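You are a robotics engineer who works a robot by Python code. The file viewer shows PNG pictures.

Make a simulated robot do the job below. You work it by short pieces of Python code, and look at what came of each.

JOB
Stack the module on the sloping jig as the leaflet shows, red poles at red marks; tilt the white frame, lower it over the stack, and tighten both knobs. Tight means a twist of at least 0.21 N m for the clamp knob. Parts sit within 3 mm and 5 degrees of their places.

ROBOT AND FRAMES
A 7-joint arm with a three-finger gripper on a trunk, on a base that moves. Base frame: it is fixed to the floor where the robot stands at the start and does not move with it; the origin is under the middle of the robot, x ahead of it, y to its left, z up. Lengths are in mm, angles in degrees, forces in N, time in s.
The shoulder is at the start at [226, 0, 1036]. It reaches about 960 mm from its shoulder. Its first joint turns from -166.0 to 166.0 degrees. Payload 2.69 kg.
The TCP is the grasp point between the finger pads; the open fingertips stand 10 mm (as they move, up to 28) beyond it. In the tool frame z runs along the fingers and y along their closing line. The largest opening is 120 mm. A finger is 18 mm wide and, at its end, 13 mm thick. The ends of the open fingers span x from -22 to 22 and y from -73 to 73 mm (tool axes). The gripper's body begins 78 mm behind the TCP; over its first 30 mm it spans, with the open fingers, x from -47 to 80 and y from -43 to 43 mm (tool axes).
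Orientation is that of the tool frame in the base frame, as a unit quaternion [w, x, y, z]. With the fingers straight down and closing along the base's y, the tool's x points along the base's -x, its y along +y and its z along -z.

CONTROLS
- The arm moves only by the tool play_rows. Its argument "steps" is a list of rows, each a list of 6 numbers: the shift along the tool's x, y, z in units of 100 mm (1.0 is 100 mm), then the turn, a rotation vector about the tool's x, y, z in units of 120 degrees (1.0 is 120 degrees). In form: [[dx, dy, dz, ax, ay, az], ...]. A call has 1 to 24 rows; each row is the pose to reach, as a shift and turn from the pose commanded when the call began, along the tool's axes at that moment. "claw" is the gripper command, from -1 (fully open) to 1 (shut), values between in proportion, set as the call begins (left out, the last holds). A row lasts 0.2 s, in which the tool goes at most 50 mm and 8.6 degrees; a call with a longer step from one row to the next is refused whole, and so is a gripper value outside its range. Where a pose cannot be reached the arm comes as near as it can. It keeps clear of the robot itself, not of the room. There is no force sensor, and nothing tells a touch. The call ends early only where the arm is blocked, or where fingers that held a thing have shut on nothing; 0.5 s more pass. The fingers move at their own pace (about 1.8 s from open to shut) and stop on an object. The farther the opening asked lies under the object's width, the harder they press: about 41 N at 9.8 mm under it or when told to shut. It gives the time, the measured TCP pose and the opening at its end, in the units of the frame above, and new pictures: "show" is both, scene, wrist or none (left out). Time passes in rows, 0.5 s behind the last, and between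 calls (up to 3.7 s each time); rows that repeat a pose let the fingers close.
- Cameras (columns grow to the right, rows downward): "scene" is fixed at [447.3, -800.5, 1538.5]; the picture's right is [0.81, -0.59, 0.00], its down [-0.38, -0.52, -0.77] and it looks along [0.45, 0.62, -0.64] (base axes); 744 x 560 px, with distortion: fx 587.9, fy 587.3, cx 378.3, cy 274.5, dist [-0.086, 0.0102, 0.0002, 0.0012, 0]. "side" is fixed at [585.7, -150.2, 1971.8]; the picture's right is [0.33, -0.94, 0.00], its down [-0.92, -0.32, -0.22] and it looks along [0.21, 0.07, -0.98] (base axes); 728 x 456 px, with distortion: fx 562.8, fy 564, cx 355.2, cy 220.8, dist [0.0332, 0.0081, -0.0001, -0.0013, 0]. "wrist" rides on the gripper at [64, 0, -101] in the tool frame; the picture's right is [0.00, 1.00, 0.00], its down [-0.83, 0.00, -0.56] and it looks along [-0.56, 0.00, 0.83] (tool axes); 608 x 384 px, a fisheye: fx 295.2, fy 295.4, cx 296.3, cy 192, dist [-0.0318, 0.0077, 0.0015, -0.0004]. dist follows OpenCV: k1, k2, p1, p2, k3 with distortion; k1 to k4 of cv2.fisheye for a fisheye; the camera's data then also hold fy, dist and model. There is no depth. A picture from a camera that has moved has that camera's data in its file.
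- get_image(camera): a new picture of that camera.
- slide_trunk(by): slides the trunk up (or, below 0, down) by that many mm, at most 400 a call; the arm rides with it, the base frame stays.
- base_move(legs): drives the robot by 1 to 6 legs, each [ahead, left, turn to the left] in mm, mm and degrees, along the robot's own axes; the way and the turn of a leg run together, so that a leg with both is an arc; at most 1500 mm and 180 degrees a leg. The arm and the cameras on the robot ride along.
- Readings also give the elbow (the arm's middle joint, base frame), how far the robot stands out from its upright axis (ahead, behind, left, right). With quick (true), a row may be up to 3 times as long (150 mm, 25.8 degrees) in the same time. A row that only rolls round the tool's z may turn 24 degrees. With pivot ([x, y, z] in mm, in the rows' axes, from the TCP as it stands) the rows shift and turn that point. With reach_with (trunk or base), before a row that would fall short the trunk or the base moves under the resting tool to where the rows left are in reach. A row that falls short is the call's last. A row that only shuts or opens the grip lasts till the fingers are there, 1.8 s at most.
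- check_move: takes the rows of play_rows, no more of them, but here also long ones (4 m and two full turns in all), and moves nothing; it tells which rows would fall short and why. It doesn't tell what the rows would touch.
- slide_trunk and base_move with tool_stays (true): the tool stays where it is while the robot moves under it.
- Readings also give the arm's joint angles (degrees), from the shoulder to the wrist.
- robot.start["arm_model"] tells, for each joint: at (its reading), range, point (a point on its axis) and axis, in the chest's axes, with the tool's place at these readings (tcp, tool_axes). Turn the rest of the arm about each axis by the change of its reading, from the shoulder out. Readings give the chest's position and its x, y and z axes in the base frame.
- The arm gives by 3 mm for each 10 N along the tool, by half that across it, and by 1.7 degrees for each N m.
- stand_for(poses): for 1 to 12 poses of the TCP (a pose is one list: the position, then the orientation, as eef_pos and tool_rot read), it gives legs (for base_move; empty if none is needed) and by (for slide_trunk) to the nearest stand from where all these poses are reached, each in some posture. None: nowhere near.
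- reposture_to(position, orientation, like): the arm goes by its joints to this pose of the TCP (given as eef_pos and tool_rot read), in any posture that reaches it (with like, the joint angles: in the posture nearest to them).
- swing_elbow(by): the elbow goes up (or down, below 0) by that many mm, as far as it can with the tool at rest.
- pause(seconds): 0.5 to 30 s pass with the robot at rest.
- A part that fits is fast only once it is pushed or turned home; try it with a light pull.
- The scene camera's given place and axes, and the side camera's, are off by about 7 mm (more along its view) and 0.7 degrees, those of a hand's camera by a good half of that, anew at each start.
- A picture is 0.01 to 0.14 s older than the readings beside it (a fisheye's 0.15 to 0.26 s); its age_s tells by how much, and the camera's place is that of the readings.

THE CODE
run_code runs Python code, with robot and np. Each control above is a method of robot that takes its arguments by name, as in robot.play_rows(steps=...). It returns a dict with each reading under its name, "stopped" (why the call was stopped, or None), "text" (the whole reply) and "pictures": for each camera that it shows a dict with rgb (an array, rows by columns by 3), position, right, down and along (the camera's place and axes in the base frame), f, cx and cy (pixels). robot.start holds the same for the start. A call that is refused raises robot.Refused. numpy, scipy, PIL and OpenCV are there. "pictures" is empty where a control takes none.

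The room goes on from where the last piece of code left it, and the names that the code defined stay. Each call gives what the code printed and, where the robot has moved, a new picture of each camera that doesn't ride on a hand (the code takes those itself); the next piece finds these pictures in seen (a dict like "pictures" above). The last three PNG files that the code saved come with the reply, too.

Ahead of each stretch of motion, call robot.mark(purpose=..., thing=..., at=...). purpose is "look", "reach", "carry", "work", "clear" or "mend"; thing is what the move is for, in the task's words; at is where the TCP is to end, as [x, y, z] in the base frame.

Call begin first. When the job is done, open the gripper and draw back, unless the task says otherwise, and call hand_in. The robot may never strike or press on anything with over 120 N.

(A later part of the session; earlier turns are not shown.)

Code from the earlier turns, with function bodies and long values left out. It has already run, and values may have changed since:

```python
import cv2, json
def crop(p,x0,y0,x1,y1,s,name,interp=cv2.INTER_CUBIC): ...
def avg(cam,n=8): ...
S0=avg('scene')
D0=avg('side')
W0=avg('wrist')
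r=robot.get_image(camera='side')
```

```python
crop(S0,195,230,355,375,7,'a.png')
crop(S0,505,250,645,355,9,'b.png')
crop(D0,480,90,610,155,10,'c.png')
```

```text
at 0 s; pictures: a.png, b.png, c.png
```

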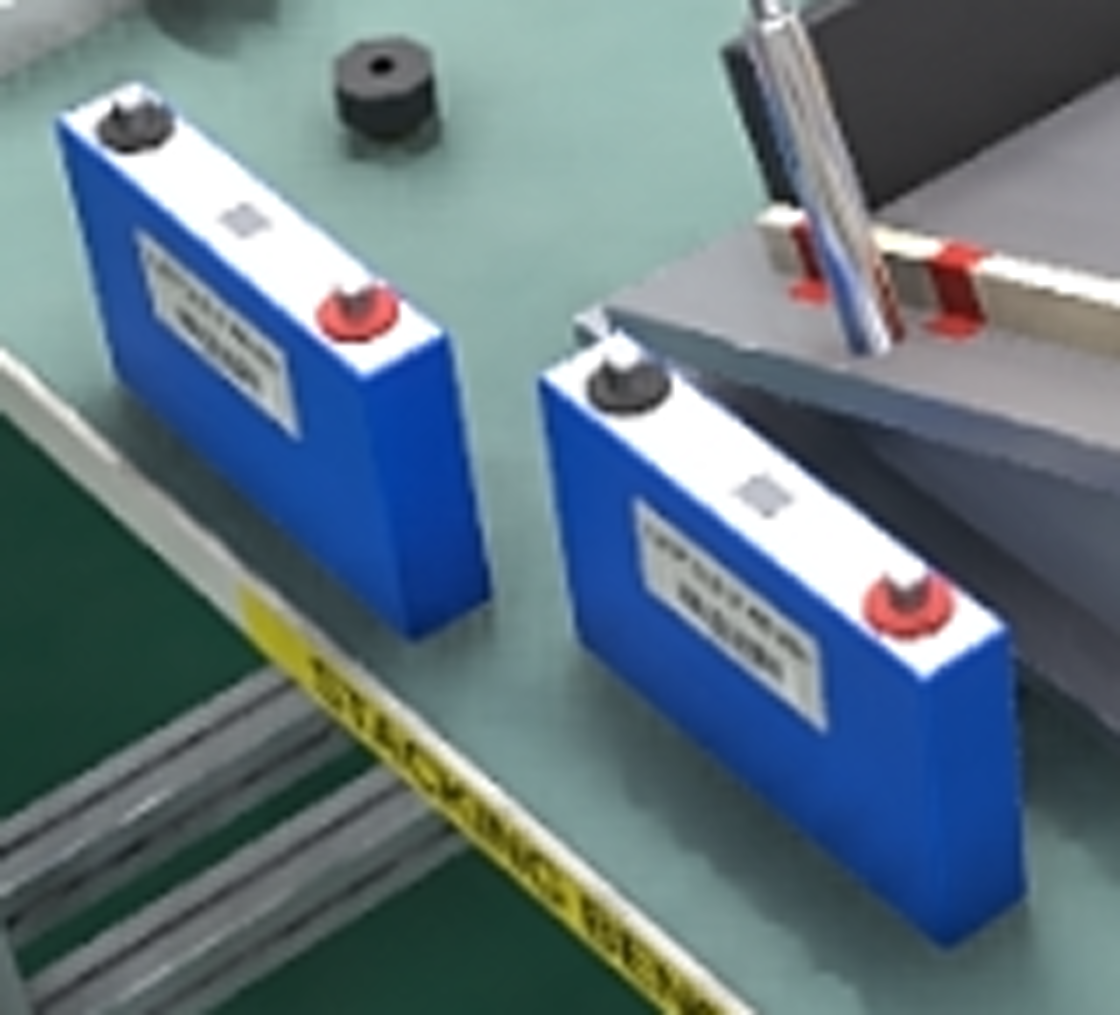

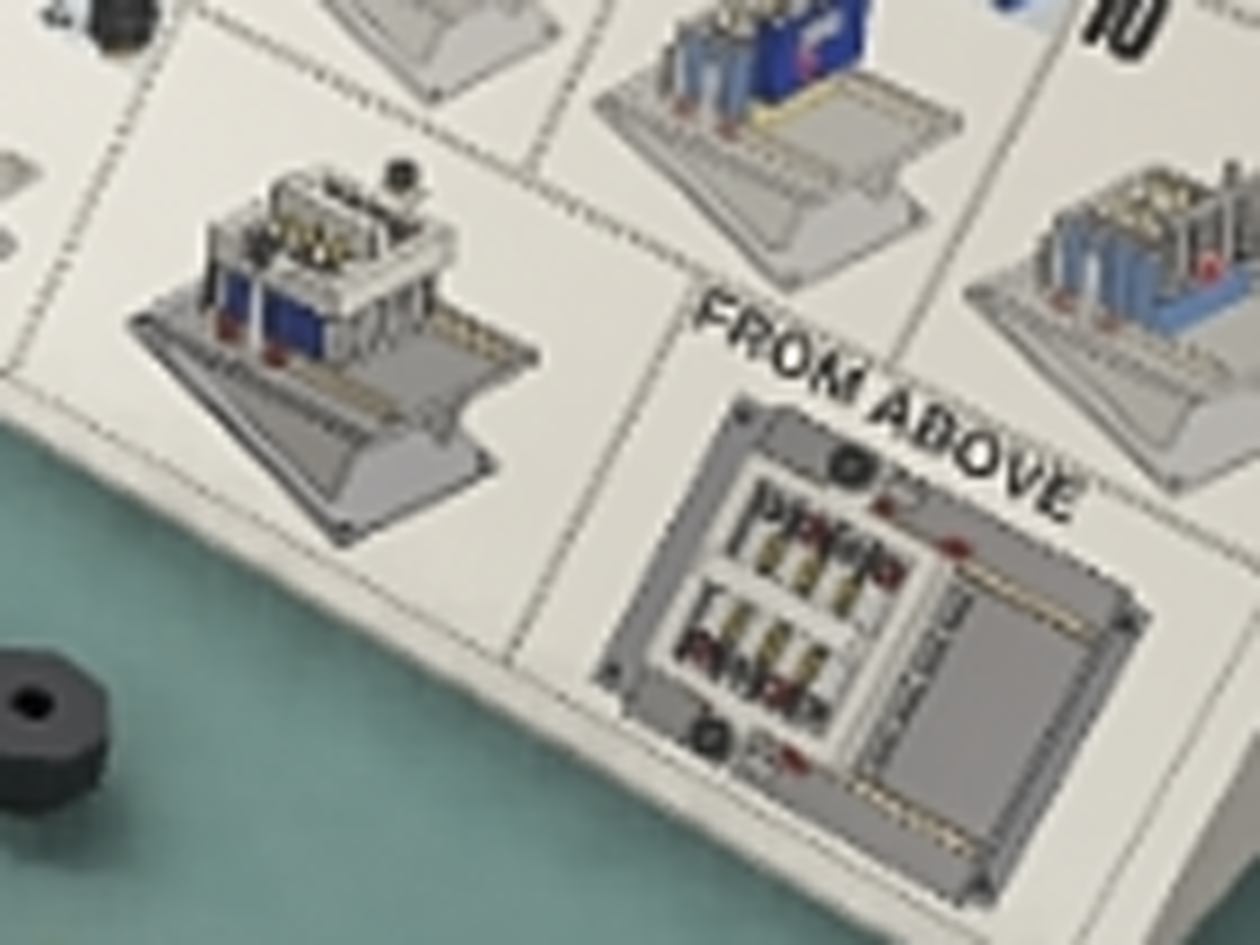

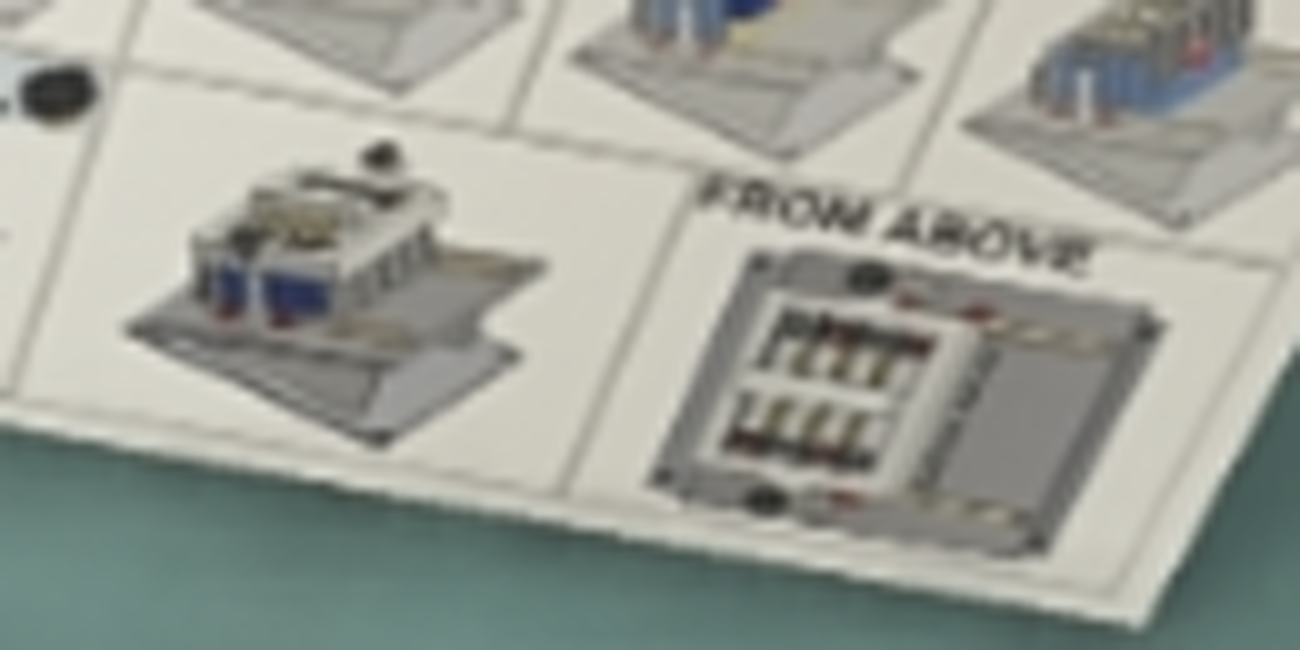

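```python
from scipy.spatial.transform import Rotation as Rot, Slerp
from scipy.optimize import least_squares
np.set_printoptions(precision=2,suppress=True,linewidth=160)
def camRT(p):
    R=np.array([p['right'],p['down'],p['along']]).T
    U,_,V=np.linalg.svd(R);return U@V,np.array(p['position'],float)
def cname(p):
    return 'wrist' if p['model']=='fisheye' else ('scene' if p['rgb'].shape[1]==744 else 'side')
CAL={'scene':np.zeros(6),'side':np.zeros(6),'wrist':np.zeros(6)}
def pose(p,cal=None):
    c=(cal or CAL)[cname(p)]
    R,t=camRT(p)
    return R@Rot.from_rotvec(np.radians(c[3:6])).as_matrix(), t+R@c[:3]
def projc(p,Xc):
    d=p['dist']
    if p['model']=='fisheye':
        r=np.hypot(Xc[:,0],Xc[:,1])+1e-12;th=np.arctan2(r,Xc[:,2])
        td=th*(1+d[0]*th**2+d[1]*th**4+d[2]*th**6+d[3]*th**8)
        x=Xc[:,0]/r*td;y=Xc[:,1]/r*td
    else:
        a=Xc[:,0]/Xc[:,2];b=Xc[:,1]/Xc[:,2];r2=a*a+b*b
        k=1+d[0]*r2+d[1]*r2**2+d[4]*r2**3
        x=a*k+2*d[2]*a*b+d[3]*(r2+2*a*a);y=b*k+d[2]*(r2+2*b*b)+2*d[3]*a*b
    return np.c_[p['f']*x+p['cx'],p['fy']*y+p['cy']]
def proj(p,X,cal=None):
    R,t=pose(p,cal);X=np.atleast_2d(np.array(X,float))
    return projc(p,(X-t)@R)
def ray(p,uv,cal=None):
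    K=np.array([[p['f'],0,p['cx']],[0,p['fy'],p['cy']],[0,0,1]])
    uv=np.array(uv,float).reshape(1,1,2)
    if p['model']=='fisheye': n=cv2.fisheye.undistortPoints(uv,K,np.array(p['dist']))
    else: n=cv2.undistortPoints(uv,K,np.array(p['dist']))
    R,t=pose(p,cal);d=R@np.r_[n.ravel(),1];return t,d/np.linalg.norm(d)
def tri(obs,cal=None):
    A=np.zeros((3,3));b=np.zeros(3)
    for p,uv in obs:
        t,d=ray(p,uv,cal);M=np.eye(3)-np.outer(d,d);A+=M;b+=M@t
    X=np.linalg.solve(A,b)
    X=least_squares(lambda X:np.concatenate([proj(p,X,cal)[0]-uv for p,uv in obs]),X).x
    return X,np.concatenate([proj(p,X,cal)[0]-uv for p,uv in obs])
def onz(p,uv,z):
    t,d=ray(p,uv);return t+d*(z-t[2])/d[2]
def cp(x0,y0,s): return lambda X,Y:np.array([x0+(X+.5)/s-.5,y0+(Y+.5)/s-.5])
sF=cp(290,120,7);dF=cp(175,20,7);sN=cp(195,230,7);dN=cp(235,230,7);sK=cp(140,160,7);dK=cp(90,130,7);sR=cp(380,305,5);dR=cp(455,150,6);sJ=cp(270,165,5);dJ=cp(290,90,6)
OBS={}
def ob(n,*a):
    OBS.setdefault(n,[]).extend(a)
for n,s,d in [
('ventA',sF(251,157),dF(322,155)),('ventB',sF(857,374),dF(1154,185)),('ventC',sN(244,219),dN(355,189)),('ventD',sN(765,494),dN(1001,201)),
('A_nl',sF(84,108),dF(76,155)),('A_nr',sF(372,241),dF(555,227)),('A_fr',sF(429,214),dF(572,155)),('A_nrb',sF(382,475),dF(603,373)),('A_nlb',sF(105,333),dF(157,305)),
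('B_nl',sF(673,305),dF(912,160)),('B_nr',sF(991,487),dF(1380,281)),('B_fr',sF(1051,455),dF(1399,207)),('B_nrb',sF(977,727),dF(1374,421)),
('C_nl',sN(55,120),dN(88,177)),('C_nr',sN(365,379),dN(608,285)),('C_fr',sN(450,333),dN(627,198)),('C_nrb',sN(413,642),dN(622,331)),
('D_nl',sN(538,378),dN(731,195)),('D_nr',sN(925,681),dN(1255,295)),('D_fr',sN(1009,625),dN(1269,208)),('D_nrb',sN(947,950),dN(1217,343)),
('k1',sK(766,555),dK(1097,491)),('k2',sR(643,116),dR(314,121)),('fhL',sK(241,177),dK(116,334)),('fhR',sK(599,409),dK(800,429)),
('f_nl',sK(66,298),dK(126,600)),('f_nr',sK(349,497),dK(682,673)),('f_fr',sK(765,283),dK(783,173)),('f_fl',sK(472,110),dK(246,98)),
('bar_nl',sK(216,287),dK(351,554)),('bar_nr',sK(256,313),dK(425,563)),('bar_fr',sK(571,159),dK(510,177)),
('postF',sJ(590,60),dJ(443,78)),('postN',sJ(156,274),dJ(318,698)),('m2',sJ(585,311),dJ(486,266)),('m4',sJ(692,325),dJ(655,271)),('m3',sJ(310,508),dJ(482,731)),
('screwNR',sJ(579,924),dJ(886,913)),('deckNH',sJ(515,670),dJ(905,890)),('deckFH',sJ(990,353),dJ(1010,205)),('deckNL',sJ(58,546),dJ(141,810)),('baseNR',sJ(574,957),dJ(911,950)),
('wallFT',sJ(443,215),dJ(283,240)),('wallFB',sJ(482,345),dJ(345,313)),
('p1_nl',sR(53,326),dR(176,803)),('p1_nr',sR(78,346),dR(210,808)),('p1_fl',sR(385,78),dR(236,360)),('p1_fr',sR(410,95),dR(271,363)),
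('p2_nl',sR(634,767),dR(823,926)),('p2_nr',sR(665,794),dR(858,932)),('p2_fl',sR(950,443),dR(863,477)),('p2_fr',sR(980,464),dR(900,481)),
('s1_n',sR(194,437),dR(349,835)),('s1_f',sR(519,173),dR(404,391)),('s2_n',sR(332,543),dR(506,864)),('s2_f',sR(654,259),dR(557,420)),('s3_n',sR(478,654),dR(665,894)),('s3_f',sR(796,350),dR(711,449)),
]:
    ob(n,(S0,s),(D0,d))
for n,o in OBS.items():
    X,e=tri(o);print(n,X,e)
crop(W0,160,210,480,350,4,'a.png')
crop(W0,480,170,608,345,6,'b.png')
```

```text
ventA [1105.92  335.63  863.01] [-1.85  0.68  1.11 -1.32]
ventB [1180.3    88.6   866.28] [-1.99  0.82  1.39 -1.48]
ventC [713.24  37.63 867.79] [-2.31  0.7   1.47 -2.18]
ventD [ 769.78 -136.72  869.46] [-2.22  0.75  1.64 -2.22]
A_nl [1081.11  408.32  860.4 ] [-1.52  0.54  0.87 -1.07]
A_nr [1107.03  259.21  863.03] [-1.74  0.66  1.09 -1.28]
A_fr [1131.68  262.56  863.7 ] [-2.03  0.78  1.28 -1.47]
A_nrb [1106.89  259.39  770.32] [-1.8   0.67  1.15 -1.38]
A_nlb [1081.3   408.74  767.6 ] [-1.66  0.59  0.97 -1.22]
B_nl [1163.88  163.31  863.36] [-1.42  0.57  0.95 -1.05]
B_nr [1173.18   12.64  864.94] [-1.85  0.76  1.35 -1.41]
B_fr [1198.4    14.66  866.15] [-2.07  0.87  1.51 -1.55]
B_nrb [1172.66   11.52  775.54] [-1.88  0.76  1.39 -1.49]
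C_nl [691.13 111.01 865.42] [-1.96  0.57  1.17 -1.81]
C_nr [710.95 -39.35 867.69] [-2.2   0.68  1.48 -2.16]
C_fr [736.12 -36.15 867.89] [-2.29  0.73  1.55 -2.23]
C_nrb [709.94 -39.01 775.78] [-2.3   0.72  1.57 -2.32]
D_nl [746.64 -63.63 866.82] [-2.23  0.72  1.55 -2.18]
D_nr [ 767.82 -212.76  869.18] [-2.07  0.71  1.63 -2.16]
D_fr [ 792.82 -209.11  869.69] [-2.21  0.77  1.75 -2.26]
D_nrb [ 766.95 -212.04  775.84] [-2.57  0.88  2.04 -2.74]
k1 [809.11 173.58 794.45] [-1.92  0.61  1.18 -1.68]
k2 [1059.26 -341.35  798.1 ] [-2.42  1.    2.19 -2.25]
fhL [755.4  474.12 800.77] [-2.02  0.57  1.01 -1.6 ]
fhR [796.08 264.23 803.16] [-2.06  0.63  1.19 -1.75]
f_nl [679.83 436.56 800.3 ] [-2.07  0.55  1.01 -1.69]
f_nr [713.84 269.25 801.34] [-2.06  0.59  1.14 -1.79]
f_fr [871.46 301.02 801.9 ] [-2.25  0.72  1.31 -1.83]
f_fl [838.84 468.39 800.32] [-2.02  0.6   1.05 -1.56]
bar_nl [712.39 365.85 828.53] [-2.23  0.61  1.14 -1.84]
bar_nr [717.37 344.42 827.84] [-2.35  0.66  1.23 -1.95]
bar_fr [836.43 367.64 829.63] [-2.4   0.73  1.31 -1.91]
postF [1034.07  -15.02  957.38] [-2.25  0.89  1.62 -1.79]
postN [825.83 -45.16 959.99] [-2.19  0.75  1.52 -1.98]
m2 [1014.91  -39.14  861.3 ] [-2.17  0.83  1.6  -1.83]
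m4 [1022.94  -96.69  884.67] [-2.08  0.82  1.59 -1.77]
m3 [853.76 -91.93 873.18] [-2.13  0.75  1.57 -2.  ]
screwNR [ 860.12 -245.68  785.97] [-2.35  0.86  1.95 -2.4 ]
deckNH [ 839.64 -238.91  911.15] [-2.13  0.78  1.74 -2.13]
deckFH [1073.32 -203.54  912.97] [-2.43  1.02  2.   -2.05]
deckNL [802.86  16.53 806.99] [-1.99  0.65  1.35 -1.87]
baseNR [ 849.53 -257.77  787.02] [-2.15  0.78  1.8  -2.22]
wallFT [993.77  28.42 878.86] [-2.04  0.77  1.43 -1.69]
wallFB [995.68   6.44 825.77] [-2.42  0.91  1.74 -2.07]
p1_nl [ 791.63 -348.98  876.38] [-2.73  0.99  2.41 -2.99]
p1_nr [ 793.17 -359.6   876.62] [-2.53  0.93  2.26 -2.78]
p1_fl [ 940.52 -327.27  874.58] [-2.79  1.11  2.49 -2.73]
p1_fr [ 942.3  -338.13  874.91] [-2.41  0.96  2.17 -2.37]
p2_nl [ 823.28 -556.11  876.06] [-2.97  1.16  3.14 -3.49]
p2_nr [ 824.36 -566.67  876.14] [-2.7   1.06  2.88 -3.19]
p2_fl [ 971.14 -534.39  875.16] [-3.22  1.36  3.35 -3.3 ]
p2_fr [ 972.17 -545.11  876.2 ] [-2.76  1.16  2.88 -2.83]
s1_n [ 800.13 -404.84  875.29] [-2.61  0.97  2.42 -2.91]
s1_f [ 947.93 -382.87  873.43] [-2.35  0.95  2.18 -2.33]
s2_n [ 808.18 -455.43  874.35] [-2.64  1.    2.56 -3.  ]
s2_f [ 955.33 -433.61  874.06] [-2.54  1.04  2.45 -2.55]
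s3_n [ 815.8  -506.07  874.51] [-2.64  1.02  2.67 -3.05]
s3_f [ 962.61 -484.21  874.73] [-2.67  1.11  2.68 -2.71]
at 0 s; pictures: a.png, b.png
```

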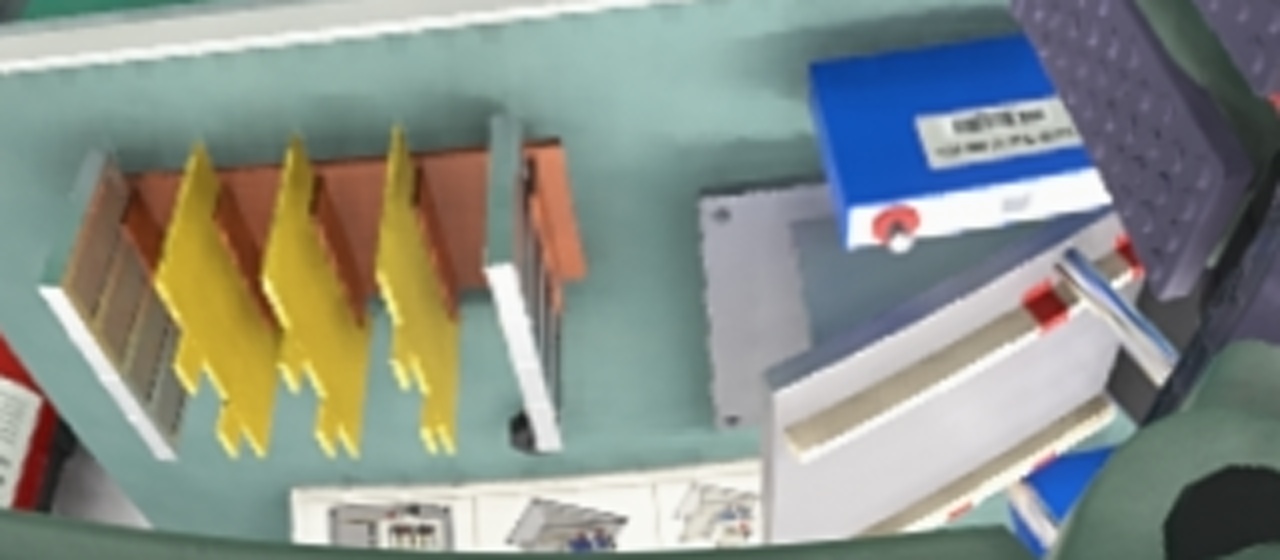

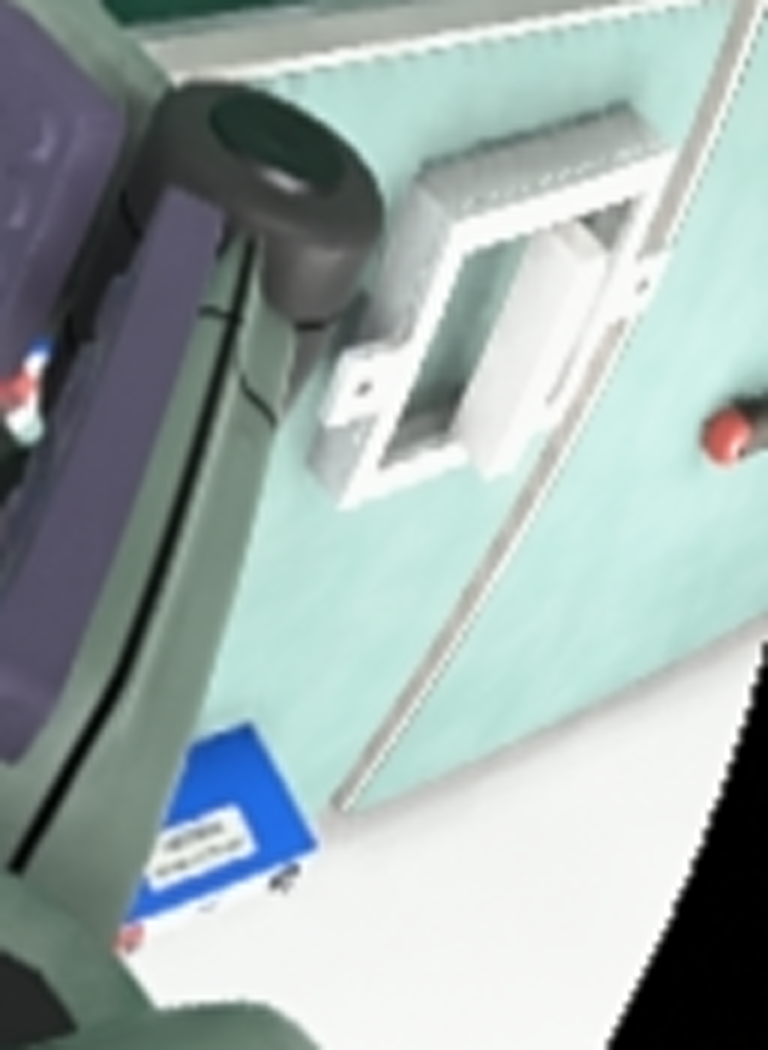

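```python
wa=cp(160,210,4);wb=cp(480,170,6)
for n,u in [('p2_nr',wa(40,289)),('p2_nl',wa(63,287)),('p2_fr',wa(160,459)),('p2_fl',wa(177,457)),('p1_nr',wa(484,268)),('p1_nl',wa(513,264)),('p1_fr',wa(540,451)),('p1_fl',wa(562,449)),
 ('s3_f',wa(261,457)),('s2_f',wa(355,457)),('s1_f',wa(451,453)),('D_nr',wa(846,206)),('D_fr',wa(845,250)),('D_nrb',wa(809,64)),('ventD',wa(1016,204)),('screwNR',wa(721,215)),('deckNH',wa(773,394)),('m3',wa(1052,317)),
 ('fhR',wb(364,386)),('fhL',wb(642,286)),('f_fr',wb(341,508)),('f_nr',wb(455,224)),('A_nl',wb(317,848)),('A_nlb',wb(250,722))]:
    ob(n,(W0,u))
LEVEL=[['ventA','ventB','ventC','ventD'],['A_nl','A_nr','A_fr','B_nl','B_nr','B_fr','C_nl','C_nr','C_fr','D_nl','D_nr','D_fr'],['A_nrb','A_nlb','B_nrb','C_nrb','D_nrb'],['k1','k2'],['fhL','fhR'],['p1_nl','p1_nr','p1_fl','p1_fr','p2_nl','p2_nr','p2_fl','p2_fr']]
def bundle(extra=None,verbose=True):
    global CAL,PT
    names=[n for n in OBS if len(OBS[n])>=2]
    X0=np.array([tri(OBS[n])[0] for n in names]);ix={n:i for i,n in enumerate(names)}
    pics={}
    for n in names:
        for p,uv in OBS[n]: pics.setdefault(id(p),[p,[],[]]);pics[id(p)][1].append(ix[n]);pics[id(p)][2].append(uv)
    def res(v):
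        cal={'scene':v[:6],'side':v[6:12],'wrist':v[12:18]};X=v[18:].reshape(-1,3);r=[]
        for p,i,uv in pics.values(): r.append((proj(p,X[i],cal)-np.array(uv)).ravel()/0.35)
        r+= [v[:6]/[5,5,8,.5,.5,.5],v[6:12]/[5,5,8,.5,.5,.5],v[12:18]/[2.5,2.5,4,.28,.28,.28]]
        for L in LEVEL:
            z=X[[ix[n] for n in L],2];r.append((z-z.mean())/0.7)
        if extra: r.append(extra(cal,X,ix))
        return np.concatenate(r)
    s=least_squares(res,np.r_[CAL['scene'],CAL['side'],CAL['wrist'],X0.ravel()],loss='soft_l1',f_scale=2)
    v=s.x;CAL={'scene':v[:6],'side':v[6:12],'wrist':v[12:18]};PT=dict(zip(names,v[18:].reshape(-1,3)))
    sd=np.sqrt(np.diag(np.linalg.inv(s.jac.T@s.jac)))
    print(CAL,s.cost,sd[:21])
    if verbose:
        for n in names: print(n,PT[n],tri(OBS[n])[1])
bundle()
```

```text
{'scene': array([-0.44,  1.09, -4.75,  0.39, -0.19,  0.01]), 'side': array([ 4.46,  1.79, -1.49, -0.02,  0.53, -0.25]), 'wrist': array([ 1.53,  0.34,  0.98, -0.11, -0.  ,  0.  ])} 39.06788410519031 [3.25 2.7  4.62 0.08 0.18 0.15 3.43 3.91 5.73 0.2  0.16 0.21 2.31 2.27 3.31 0.15 0.15 0.18 6.9  6.83 4.76]
ventA [1089.76  309.12  891.84] [-0.14  0.05  0.08 -0.1 ]
ventB [1165.05   70.88  891.83] [-0.12  0.05  0.08 -0.09]
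ventC [707.9   19.7  891.74] [-0.07  0.02  0.04 -0.07]
ventD [ 763.63 -149.91  891.87] [-0.01 -0.15 -0.11  0.03 -0.19 -0.07]
A_nl [1064.83  378.48  890.45] [ 0.26  0.01 -0.04  0.1   0.26 -0.  ]
A_nr [1091.73  235.69  890.6 ] [ 0.02 -0.01 -0.01  0.02]
A_fr [1116.08  239.37  890.75] [-0.29  0.11  0.18 -0.21]
A_nrb [1090.68  234.42  801.93] [-0.01  0.    0.01 -0.01]
A_nlb [1064.22  377.37  801.9 ] [ 0.09 -0.1   0.03  0.03  0.07 -0.12]
B_nl [1147.91  142.89  890.42] [ 0.38 -0.15 -0.26  0.28]
B_nr [1158.35   -3.27  890.34] [ 0.13 -0.05 -0.1   0.1 ]
B_fr [1183.65   -0.8   890.63] [-0.1   0.04  0.08 -0.08]
B_nrb [1158.05   -4.44  802.28] [ 0.11 -0.05 -0.08  0.09]
C_nl [686.08  90.74 890.4 ] [ 0.29 -0.08 -0.17  0.26]
C_nr [705.82 -55.16 890.59] [ 0.06 -0.02 -0.04  0.06]
C_fr [730.54 -51.85 890.68] [-0.05  0.02  0.04 -0.05]
C_nrb [704.61 -55.72 802.09] [-0.12  0.04  0.08 -0.12]
D_nl [740.69 -79.02 890.3 ] [ 0.02 -0.   -0.01  0.01]
D_nr [ 761.67 -224.38  890.37] [ 0.22  0.24 -0.35  0.26  0.06  0.32]
D_fr [ 786.61 -220.6   891.11] [ 0.09 -0.15 -0.09  0.09 -0.09 -0.1 ]
D_nrb [ 760.46 -224.78  801.97] [-0.28 -0.04  0.39 -0.35  0.03 -0.19]
k1 [801.15 151.36 822.42] [ 0.17 -0.05 -0.1   0.15]
k2 [1047.82 -349.82  822.29] [ 0.09 -0.04 -0.08  0.08]
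fhL [747.84 440.14 832.61] [ 0.19 -0.01  0.02  0.02  0.24 -0.12]
fhR [787.85 238.79 832.3 ] [-0.03  0.07 -0.1   0.05 -0.1   0.14]
f_nl [674.29 403.73 831.8 ] [ 0.17 -0.04 -0.08  0.14]
f_nr [707.65 242.92 831.5 ] [-0.03 -0.36 -0.09  0.13 -0.46 -0.13]
f_fr [860.96 274.72 831.85] [-0.46  0.04 -0.05 -0.14 -0.52  0.19]
f_fl [828.59 434.64 832.85] [-0.02  0.01  0.01 -0.01]
bar_nl [706.19 336.48 857.96] [-0.02  0.01  0.01 -0.02]
bar_nr [711.1  315.93 856.99] [-0.15  0.04  0.08 -0.13]
bar_fr [826.88 338.62 859.47] [-0.37  0.11  0.2  -0.29]
postF [1023.22  -29.47  978.45] [-0.17  0.07  0.12 -0.13]
postN [818.87 -59.55 980.12] [ 0.07 -0.02 -0.05  0.06]
m2 [1003.88  -53.92  885.15] [-0.05  0.02  0.04 -0.04]
m4 [1012.25 -109.84  907.19] [ 0.1  -0.04 -0.08  0.09]
m3 [ 846.26 -105.55  894.13] [ 0.14  0.55 -0.27  0.1   0.26  0.56]
screwNR [ 851.97 -257.05  810.61] [-0.02  0.15  0.07 -0.01  0.15  0.12]
deckNH [ 832.54 -249.74  931.62] [ 0.29 -0.12 -0.11  0.28  0.1  -0.05]
deckFH [1062.56 -213.98  933.76] [-0.1   0.04  0.08 -0.08]
deckNL [795.53  -1.01 832.9 ] [ 0.16 -0.05 -0.11  0.14]
baseNR [ 841.6  -268.81  811.78] [ 0.16 -0.06 -0.13  0.16]
wallFT [982.88  11.97 902.79] [ 0.02 -0.01 -0.01  0.01]
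wallFB [984.5   -9.94 851.33] [-0.35  0.13  0.26 -0.3 ]
p1_nl [ 785.26 -357.65  896.74] [-0.35  0.27  0.02 -0.4  -0.15  0.21]
p1_nr [ 786.72 -368.58  897.25] [-0.04  0.16  0.19  0.02  0.24  0.11]
p1_fl [ 931.4  -336.23  896.6 ] [-0.3  -0.07  0.37 -0.28 -0.03 -0.23]
p1_fr [ 933.24 -346.88  896.69] [ 0.11 -0.18  0.03  0.13  0.04 -0.18]
p2_nl [ 816.16 -560.75  896.5 ] [-0.27  0.13 -0.21 -0.63 -0.62  0.04]
p2_nr [ 817.01 -571.36  897.14] [ 0.07 -0.17 -0.13 -0.05 -0.24 -0.22]
p2_fl [ 961.26 -539.4   896.4 ] [-0.31  0.24  0.34 -0.29  0.11  0.15]
p2_fr [ 962.78 -549.72  896.9 ] [ 0.16 -0.15 -0.22  0.12 -0.15 -0.12]
s1_n [ 793.38 -412.8   896.37] [-0.1   0.04  0.09 -0.11]
s1_f [ 938.66 -390.94  895.24] [ 0.29 -0.23  0.01  0.34  0.21 -0.2 ]
s2_n [ 801.17 -462.44  895.49] [-0.06  0.02  0.06 -0.07]
s2_f [ 946.   -440.57  895.57] [ 0.16 -0.19  0.01  0.21  0.1  -0.19]
s3_n [ 808.51 -512.11  895.74] [ 0.01 -0.01 -0.01  0.02]
s3_f [ 952.99 -490.38  895.91] [0.17 0.05 0.08 0.3  0.42 0.12]
at 0 s; pictures: none, as the robot has not moved
```

```python
AM=robot.start['arm_model']
q0=np.array(AM['at']);QR=np.array(AM['range']);AP=np.array(AM['point']);AA=np.array(AM['axis']);AA/=np.linalg.norm(AA,axis=1)[:,None]
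def rodr(a,t):
    K=np.array([[0,-a[2],a[1]],[a[2],0,-a[0]],[-a[1],a[0],0]]);return np.eye(3)+np.sin(t)*K+(1-np.cos(t))*K@K
def fk(q):
    R=np.eye(3);t=np.zeros(3);P=[]
    for i in range(7):
        P.append(R@AP[i]+t)
        Ri=rodr(AA[i],np.radians(q[i]-q0[i]));t=t+R@(AP[i]-Ri@AP[i]);R=R@Ri
    return R@np.array(AM['tcp'])+t,R@np.array(AM['tool_axes']).T,np.array(P)
print(fk(np.zeros(7)))
for q4 in [2,10,20,30,60,90,120,135,147]:
    P=fk([0,0,0,q4,0,0,0])[2];print(q4,np.linalg.norm(P[5]-P[1]))
def Rz(d):return Rot.from_euler('z',d,degrees=True).as_matrix()
def Rx(d):return Rot.from_euler('x',d,degrees=True).as_matrix()
def Ry(d):return Rot.from_euler('y',d,degrees=True).as_matrix()
RD=np.diag([-1.,1,-1])
def quat(R):
    q=Rot.from_matrix(R).as_quat();return [float(q[3]),*map(float,q[:3])]
def q2R(q):return Rot.from_quat([*q[1:],q[0]]).as_matrix()
RJ=Rz(8.5)@Rx(-22)
print(RJ)
P=[([859,-352,897],Rz(8.5)@RD),([889,-555,897],Rz(8.5)@RD),([1090,309,891],Rz(98.5)@RD),([1165,71,891],Rz(98.5)@RD),([708,20,891],Rz(98.5)@RD),([764,-150,891],Rz(98.5)@RD),([768,339,860],Rz(11)@RD),([801,151,832],Rz(11)@RD),([1048,-350,832],Rz(11)@RD),([921,-44,950],RJ@RD),([1165,71,1050],Rz(98.5)@RD)]
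print(robot.stand_for(poses=[list(map(float,p))+quat(R) for p,R in P]))
for uv in [(77,237),(646,343),(667,72),(148,0)]: print(onz(D0,uv,800))
print(onz(S0,(207,421),0),onz(D0,(517,338),0),onz(D0,(197,273),0))
```

```text
(array([ 100.1 ,    0.02, -955.4 ]), array([[-1., -0.,  0.],
       [-0.,  1.,  0.],
       [-0.,  0., -1.]]), array([[ 100.  ,    0.  ,  100.  ],
       [ 100.  ,    0.  ,    0.  ],
       [  99.95,    0.01, -107.99],
       [ 135.24,    0.03, -359.98],
       [  99.91,    0.05, -475.26],
       [  99.96,   -0.01, -720.  ],
       [ 100.01,   -0.01, -790.  ]]))
2 721.118579758589
10 723.4036134112415
20 721.3041190943778
30 713.7150649115475
60 658.7940583242034
90 558.9773255606599
120 421.0672121358112
135 340.6791960808712
147 272.1022478146458
[[ 0.99 -0.14 -0.06]
 [ 0.15  0.92  0.37]
 [ 0.   -0.37  0.93]]
{'stopped': None, 'text': 'legs: None\nby: None', 'legs': None, 'by': None, 'pictures': {}}
[613.8  458.75 800.  ]
[ 795.87 -719.14  800.  ]
[1397.55 -629.94  800.  ]
[1173.11  543.62  800.  ]
[657.61 431.66  -0.  ] [ 808.81 -686.07    0.  ] [653.11 433.86   0.  ]
at 0 s; pictures: scene, side
```

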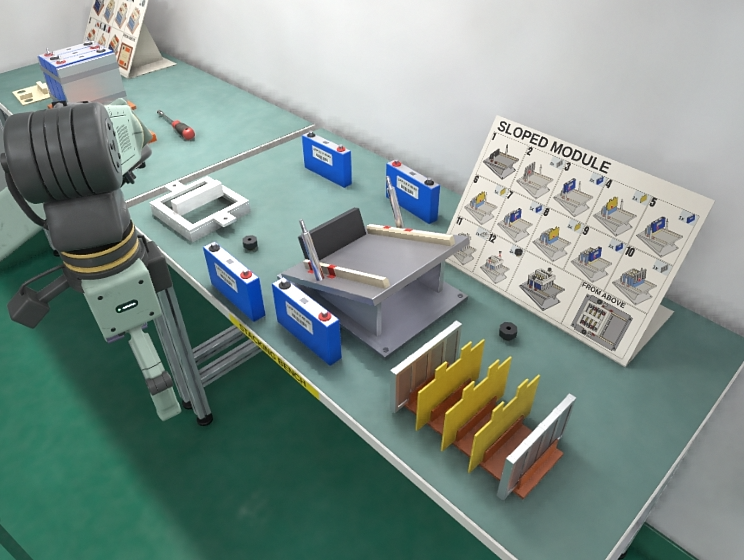

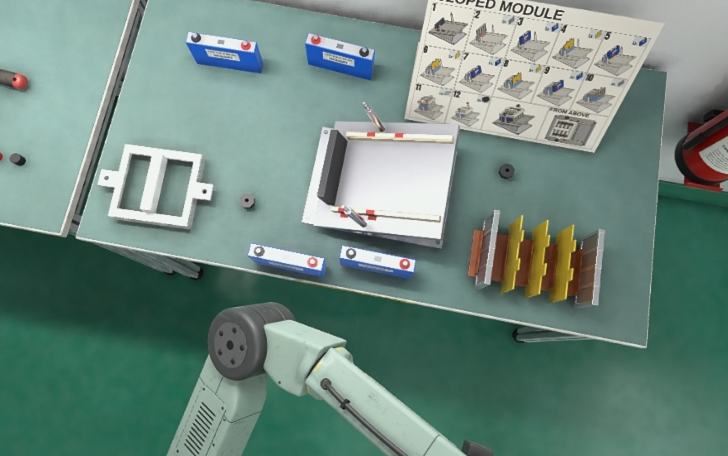

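```python
def ik(p,R,chest,qi=None,ch_yaw=0,w=0.02):
    qi=q0 if qi is None else np.array(qi,float)
    Rc=Rz(ch_yaw);pl=Rc.T@(np.array(p)-chest);Rl=Rc.T@R
    def res(q):
        t,Rr,P=fk(q)
        m=np.minimum(q-QR[:,0],QR[:,1]-q)
        return np.r_[t-pl,300*Rot.from_matrix(Rl.T@Rr).as_rotvec(),w*np.maximum(0,25-m),0.0005*(q-qi)]
    s=least_squares(res,np.clip(qi,QR[:,0]+.1,QR[:,1]-.1),bounds=(QR[:,0],QR[:,1]))
    return s.x,np.linalg.norm(s.fun[:6]),Rc@fk(s.x)[2][3]+chest
def T(y):return Rz(y)@RD
L1=[('P1',[859,-352,900],T(8.5)),('P1up',[859,-352,1060],T(8.5)),('jig',[921,-10,960],RJ@RD),('jigup',[915,20,1050],RJ@RD),('C',[708,20,897],T(98.5)),('Cup',[708,20,1080],T(98.5)),('D',[764,-150,897],T(-81.5)),('Dup',[764,-150,1070],T(-81.5)),('S1',[838,-406,925],T(8.5)),('S1up',[838,-406,1060],T(8.5))]
L2=[('S2',[846,-455,925],T(8.5)),('P2',[889,-555,900],T(8.5)),('P2up',[889,-555,1040],T(8.5)),('A',[1090,309,897],T(-81.5)),('Aup',[1090,309,1030],T(-81.5)),('B',[1165,71,897],T(-81.5)),('Bup',[1165,71,1030],T(-81.5)),('jig',[925,-70,990],RJ@RD),('jigup',[915,-40,1090],RJ@RD),('F',[768,339,865],T(11)),('Fup',[768,339,1030],T(11)),('Fj',[915,-20,1060],RJ@T(-90)),('k1',[801,151,835],T(0)),('k2',[1048,-350,835],T(0)),('pn',[817,-48,1010],RJ@T(0)),('pf',[1021,-18,1010],RJ@T(0))]
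for L,ch in [(L1,[125.6+125,0,1036]),(L2,[125.6+280,0,1036])]:
    for n,p,R in L:
        q,e,el=ik(p,R,np.array(ch));print(n,q.round(0),round(e,1),el.round(0))
print(robot.stand_for(poses=[list(map(float,p))+quat(R) for n,p,R in L1])['text'])
print(robot.stand_for(poses=[list(map(float,p))+quat(R) for n,p,R in L2[1:13]])['text'])
print(robot.stand_for(poses=[list(map(float,p))+quat(R) for n,p,R in L2[7:]])['text'])
crop(S0,60,270,220,430,6,'a.png')
for u,v in [((497,115),None),((714,200),(664,23)),((625,366),(594,152))]:
    if v: print(tri([(S0,np.array(u)),(D0,np.array(v))]))
print(onz(D0,(405,119),802))
```

```text
P1 [  -1.  102.   91.   71. -102.  -93.  -79.] 0.0 [ 704.  -26. 1110.]
P1up [   5.  114.   87.   55. -109. -106.  -72.] 0.0 [ 674.  -61. 1185.]
jig [ -50.   95.   75.   85. -109.  -90.  -47.] 0.0 [ 607.  251. 1078.]
jigup [ -51.  104.   72.   77. -118.  -96.  -43.] 0.0 [ 595.  247. 1136.]
C [ -70.  103.   79.  130. -107.  -90. -159.] 0.0 [ 502.  317. 1121.]
Cup [ -70.  116.   60.  113. -127. -104. -153.] 0.0 [ 487.  286. 1210.]
D [ -39.  101.   82.  114. -103.  -92.    5.] 0.0 [ 648.  192. 1110.]
Dup [ -37.  114.   68.  100. -118. -106.    9.] 0.0 [ 631.  167. 1193.]
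S1 [   7.  104.   91.   65. -103.  -95.  -80.] 0.0 [ 694.  -77. 1121.]
S1up [  13.  114.   89.   49. -108. -106.  -73.] 0.0 [ 661. -110. 1184.]
S2 [  10.  104.   87.   84. -103.  -95. -104.] 0.0 [ 844.  -95. 1123.]
P2 [  30.  102.   96.   50. -103.  -93.  -89.] 0.0 [ 793. -207. 1108.]
P2up [  41.  113.  102.   28. -111. -105.  -78.] 0.0 [ 736. -245. 1170.]
A [ -56.  102.   94.   56. -102.  -93.   82.] 0.0 [ 731.  274. 1107.]
Aup [ -49.  112.   94.   41. -108. -104.   89.] 0.0 [ 750.  231. 1169.]
B [ -34.  102.   95.   55. -102.  -93.   60.] 0.0 [ 818.  169. 1107.]
Bup [ -27.  112.   95.   39. -108. -104.   68.] 0.0 [ 820.  120. 1169.]
jig [ -59.   93.   65.  116. -113.  -90.  -70.] 0.0 [ 718.  291. 1073.]
jigup [ -62.  104.   58.  107. -125.  -95.  -66.] 0.0 [ 693.  291. 1141.]
F [-112.   99.   85.  118. -100.  -90.  -17.] 0.0 [ 406.  343. 1094.]
Fup [-111.  111.   70.  107. -116. -102.  -14.] 0.0 [ 418.  323. 1174.]
Fj [ -66.  102.   60.  110. -124.  -93.   27.] 0.0 [ 676.  306. 1127.]
k1 [-96.  94.  85. 136. -96. -90. -41.] 0.0 [ 506.  360. 1066.]
k2 [  1.  95.  92.  65. -96. -90. -65.] 0.0 [ 864.  -39. 1067.]
pn [ -72.   94.   56.  132. -123.  -90.  -77.] 0.0 [ 646.  330. 1082.]
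pf [ -55.  100.   71.   94. -115.  -91.  -53.] 0.0 [ 733.  272. 1109.]
legs: [[225.0, -75.0, 0.0]]
by: 0.0
legs: [[525.0, -150.0, 0.0]]
by: 0.0
legs: [[300.0, -75.0, 0.0]]
by: 0.0
(array([1304.59, -496.29, 1065.09]), array([ 0.08, -0.04, -0.07,  0.05]))
(array([1155.91, -520.3 ,  805.3 ]), array([ 0.27, -0.12, -0.28,  0.25]))
[1094.45 -106.96  802.  ]
at 0 s; pictures: scene, side, a.png
```

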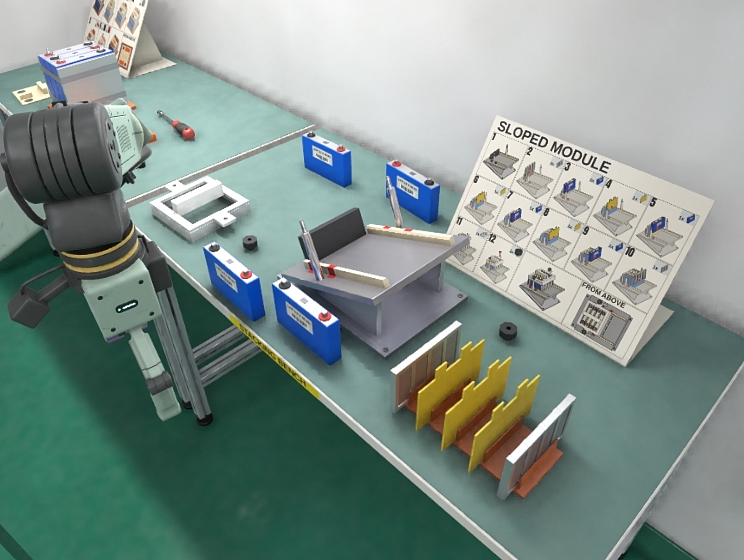

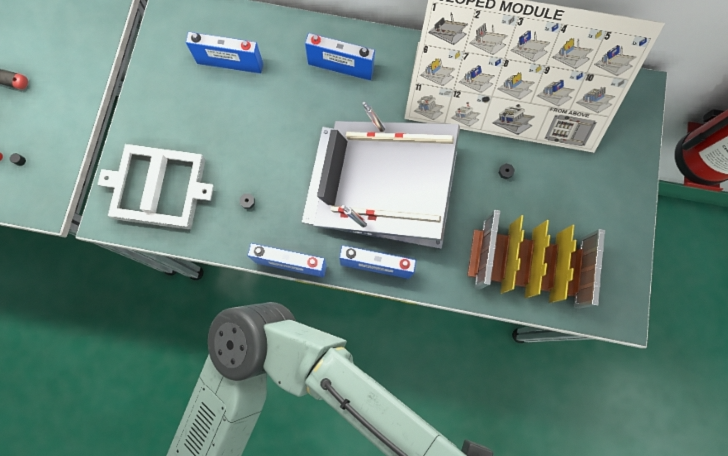

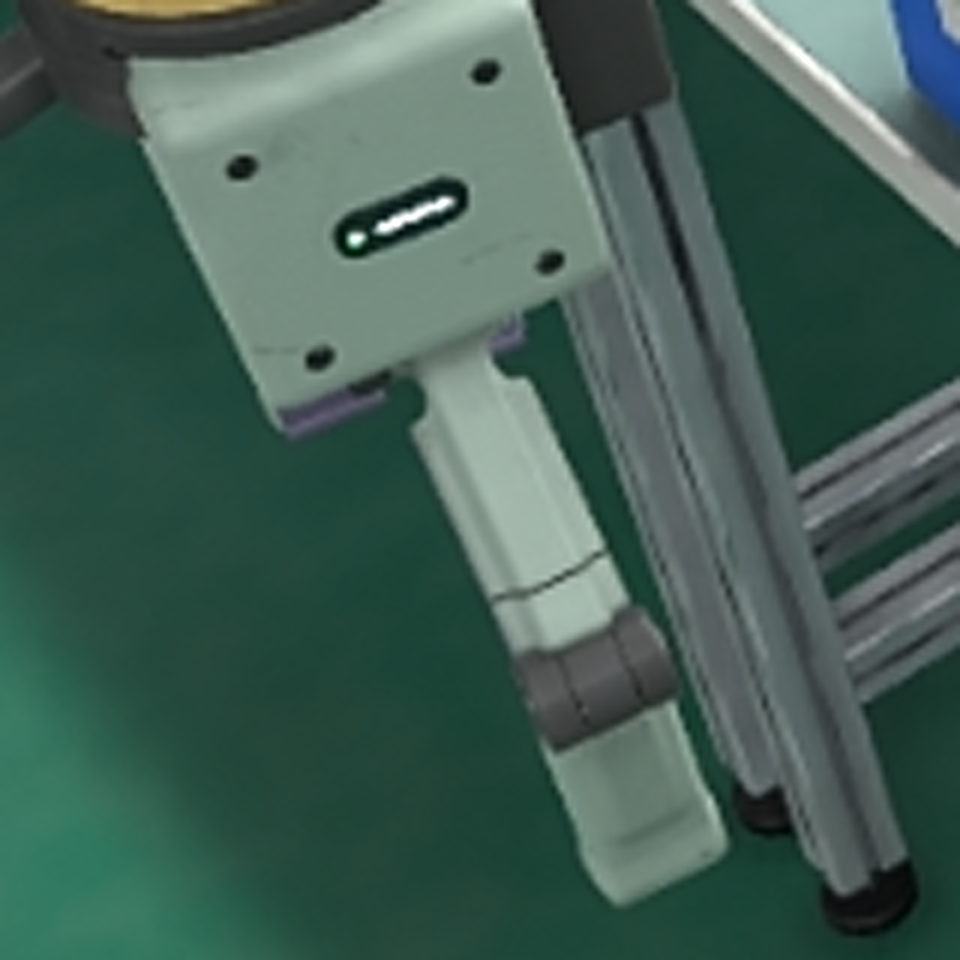

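```python
ST={'last':robot.start}
def meas(r=None):
    r=r or ST['last'];return np.array(r['eef_pos'],float),q2R(r['tool_rot'])
CMD=list(meas())
def ang(Ra,Rb):return np.degrees(np.linalg.norm(Rot.from_matrix(Ra.T@Rb).as_rotvec()))
def rel(p,R,c=None):
    c=c or CMD
    return [*map(float,c[1].T@(np.array(p)-c[0])/100),*map(float,np.degrees(Rot.from_matrix(c[1].T@R).as_rotvec())/120)]
def plan(wps,c=None,blend=1.3,W=8.0):
    # wps: (p,R,mm per row); corners are rounded by smoothing in time
    c=c or CMD
    Ps=[np.array(c[0],float)]+[np.array(w[0],float) for w in wps];Rs=[c[1]]+[w[1] for w in wps];ts=[0]
    for i,w in enumerate(wps):
        v=w[2] if len(w)>2 else 46
        ts.append(ts[-1]+max(np.linalg.norm(Ps[i+1]-Ps[i])/v,ang(Rs[i],Rs[i+1])/W,0.05))
    ts=np.array(ts);Ps=np.array(Ps);sl=Slerp(ts,Rot.from_matrix(Rs))
    n=int(np.ceil(ts[-1]+blend));out=[]
    for k in range(1,n+1):
        t=np.clip(k/n*(ts[-1]+blend)-np.linspace(0,blend,15),0,ts[-1])
        out.append((np.array([np.interp(t,ts,Ps[:,j]).mean() for j in range(3)]),sl(t).mean().as_matrix()))
    out[-1]=(Ps[-1],Rs[-1]);return out
def claw(o):return float(np.clip(1-o/60,-1,1))
LOG=[]
def report(r):
    ST['last']=r;p,R=meas(r);LOG.append((CMD[0].copy(),CMD[1].copy(),p,R,r['opening']))
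    print('t',r['t'],'stop',r['stopped'],'pos',p,'err',p-CMD[0],'rot err',np.degrees(Rot.from_matrix(CMD[1].T@R).as_rotvec()),'open',r['opening'],'q',r['joint angles'],'elb',r['elbow'],'chest',r['chest position'])
def play(poses,opening=None,**kw):
    rows=[rel(p,R) for p,R in poses]
    if opening is not None: kw['claw']=claw(opening)
    r=robot.play_rows(steps=rows,**kw)
    CMD[0],CMD[1]=np.array(poses[-1][0],float),poses[-1][1];report(r)
    if r['stopped']:
        print(r['text']);CMD[0],CMD[1]=meas(r);raise RuntimeError('stopped')
    return r
def go(wps,opening=None,blend=1.3,check=True,**kw):
    ps=plan(wps,blend=blend);assert len(ps)<=24,len(ps)
    if check:
        c=robot.check_move(steps=[rel(p,R) for p,R in ps])
        if 'short' in c['text'] and not c['text'].lower().startswith(('all','every','no row')): raise RuntimeError(c['text'])
    return play(ps,opening,**kw)
def grip(o): return play([tuple(CMD)],o)
d=dict((n,(np.array(p,float),R)) for n,p,R in L1+L2)
for sh in [(150,-20)]:
  for seq in [['P1up','P1','P1up','jigup','jig','jigup','Cup','C','Cup','jigup'],['S1up','S1','S1up','jigup','Dup','D','Dup','jigup']]:
    c=robot.check_move(steps=[rel(d[n][0]-[*sh,0],d[n][1]) for n in seq]);print(sh,c)
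for sh in [(300,-20)]:
  for seq in [['P2up','P2','P2up','jigup','Bup','B','Bup','jigup','Aup','A','Aup','jigup'],['jigup','Fup','F','Fup','Fj','k1','pn','k2','pf']]:
    c=robot.check_move(steps=[rel(d[n][0]-[*sh,0],d[n][1]) for n in seq]);print(sh,c['text'])
```

```text
(150, -20) {'stopped': None, 'text': 'every row is in reach', 'every row is in reach': '', 'pictures': {}}
(150, -20) {'stopped': None, 'text': 'every row is in reach', 'every row is in reach': '', 'pictures': {}}
(300, -20) every row is in reach
(300, -20) every row is in reach
at 0 s; pictures: scene, side
```

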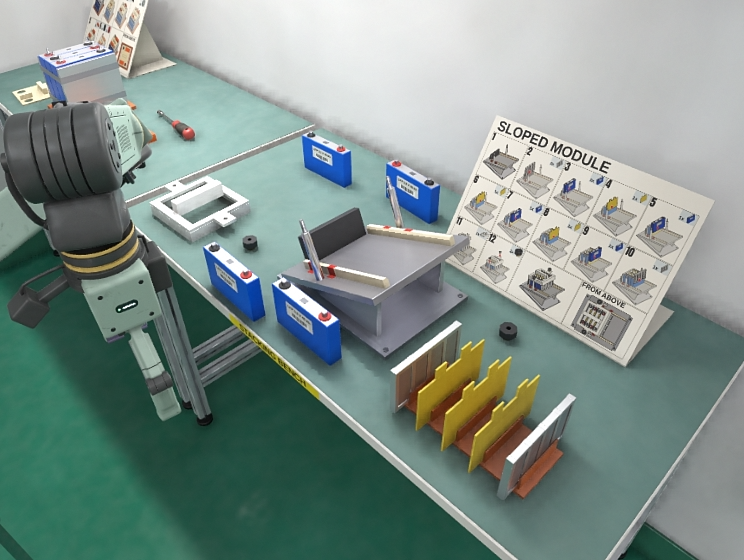

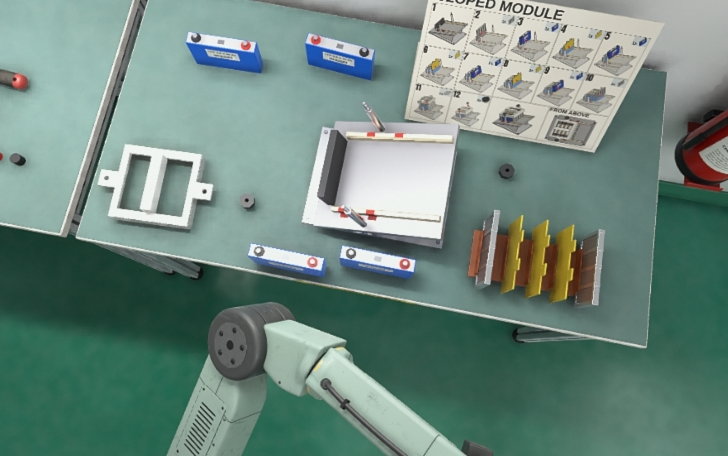

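```python
def go(wps,opening=None,blend=1.3,check=True,**kw):
    ps=plan(wps,blend=blend);assert len(ps)<=24,len(ps)
    if check:
        c=robot.check_move(steps=[rel(p,R) for p,R in ps])
        if not c['text'].startswith('every row is in reach'): raise RuntimeError(c['text'])
    return play(ps,opening,**kw)
def snap(cam='wrist',n=5):
    p=avg(cam,n);p['tcp']=meas();p['opening']=ST['last']['opening'];p['cmd']=(CMD[0].copy(),CMD[1].copy());return p
W0['tcp']=meas()
robot.mark(purpose='reach',thing='first end plate',at=[859,-352,905])
r=robot.base_move(legs=[[150,-20,0]]);print(r['text']);ST['last']=r;CMD[:]=meas(r)
W1=snap()
go([([859,-352,985],T(8.4))],opening=36)
W2=snap()
crop(W1,0,0,608,384,2.5,'a.png');crop(W2,0,0,608,384,2.5,'b.png')
```

```text
t: 1.7
eef_pos: [631.1, -366.1, 1101.5]
tool_rot: [0.001, -0.001, 1.0, 0.0]
opening: 120.0
joint angles: [-0.9, 112.0, 62.1, 98.0, -117.8, -112.2, -108.2]
elbow: [704.7, -47.5, 1185.8]
trunk travel left (down, up): [-613.0, 0.0]
robot x, y, heading: [148.8, -21.9, -0.1]
stands out: [625.0, 306.0, 306.0, 428.0]
chest position: [275.6, -20.9, 1036.0]
chest axes: [[1.0, 0.0001, -0.0003], [-0.0001, 1.0, 0.0], [0.0003, 0.0, 1.0]]
t 3.6 stop None pos [ 858.9 -353.2  983.3] err [-0.1 -1.2 -1.7] rot err [-0.12  0.11  0.26] open 35.8 q [-4.0, 102.8, 78.2, 74.9, -99.6, -104.5, -81.6] elb [726.1, -32.4, 1122.0] chest [276.0, -20.9, 1036.1]
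at 4 s; pictures: scene, side, a.png, b.png
```

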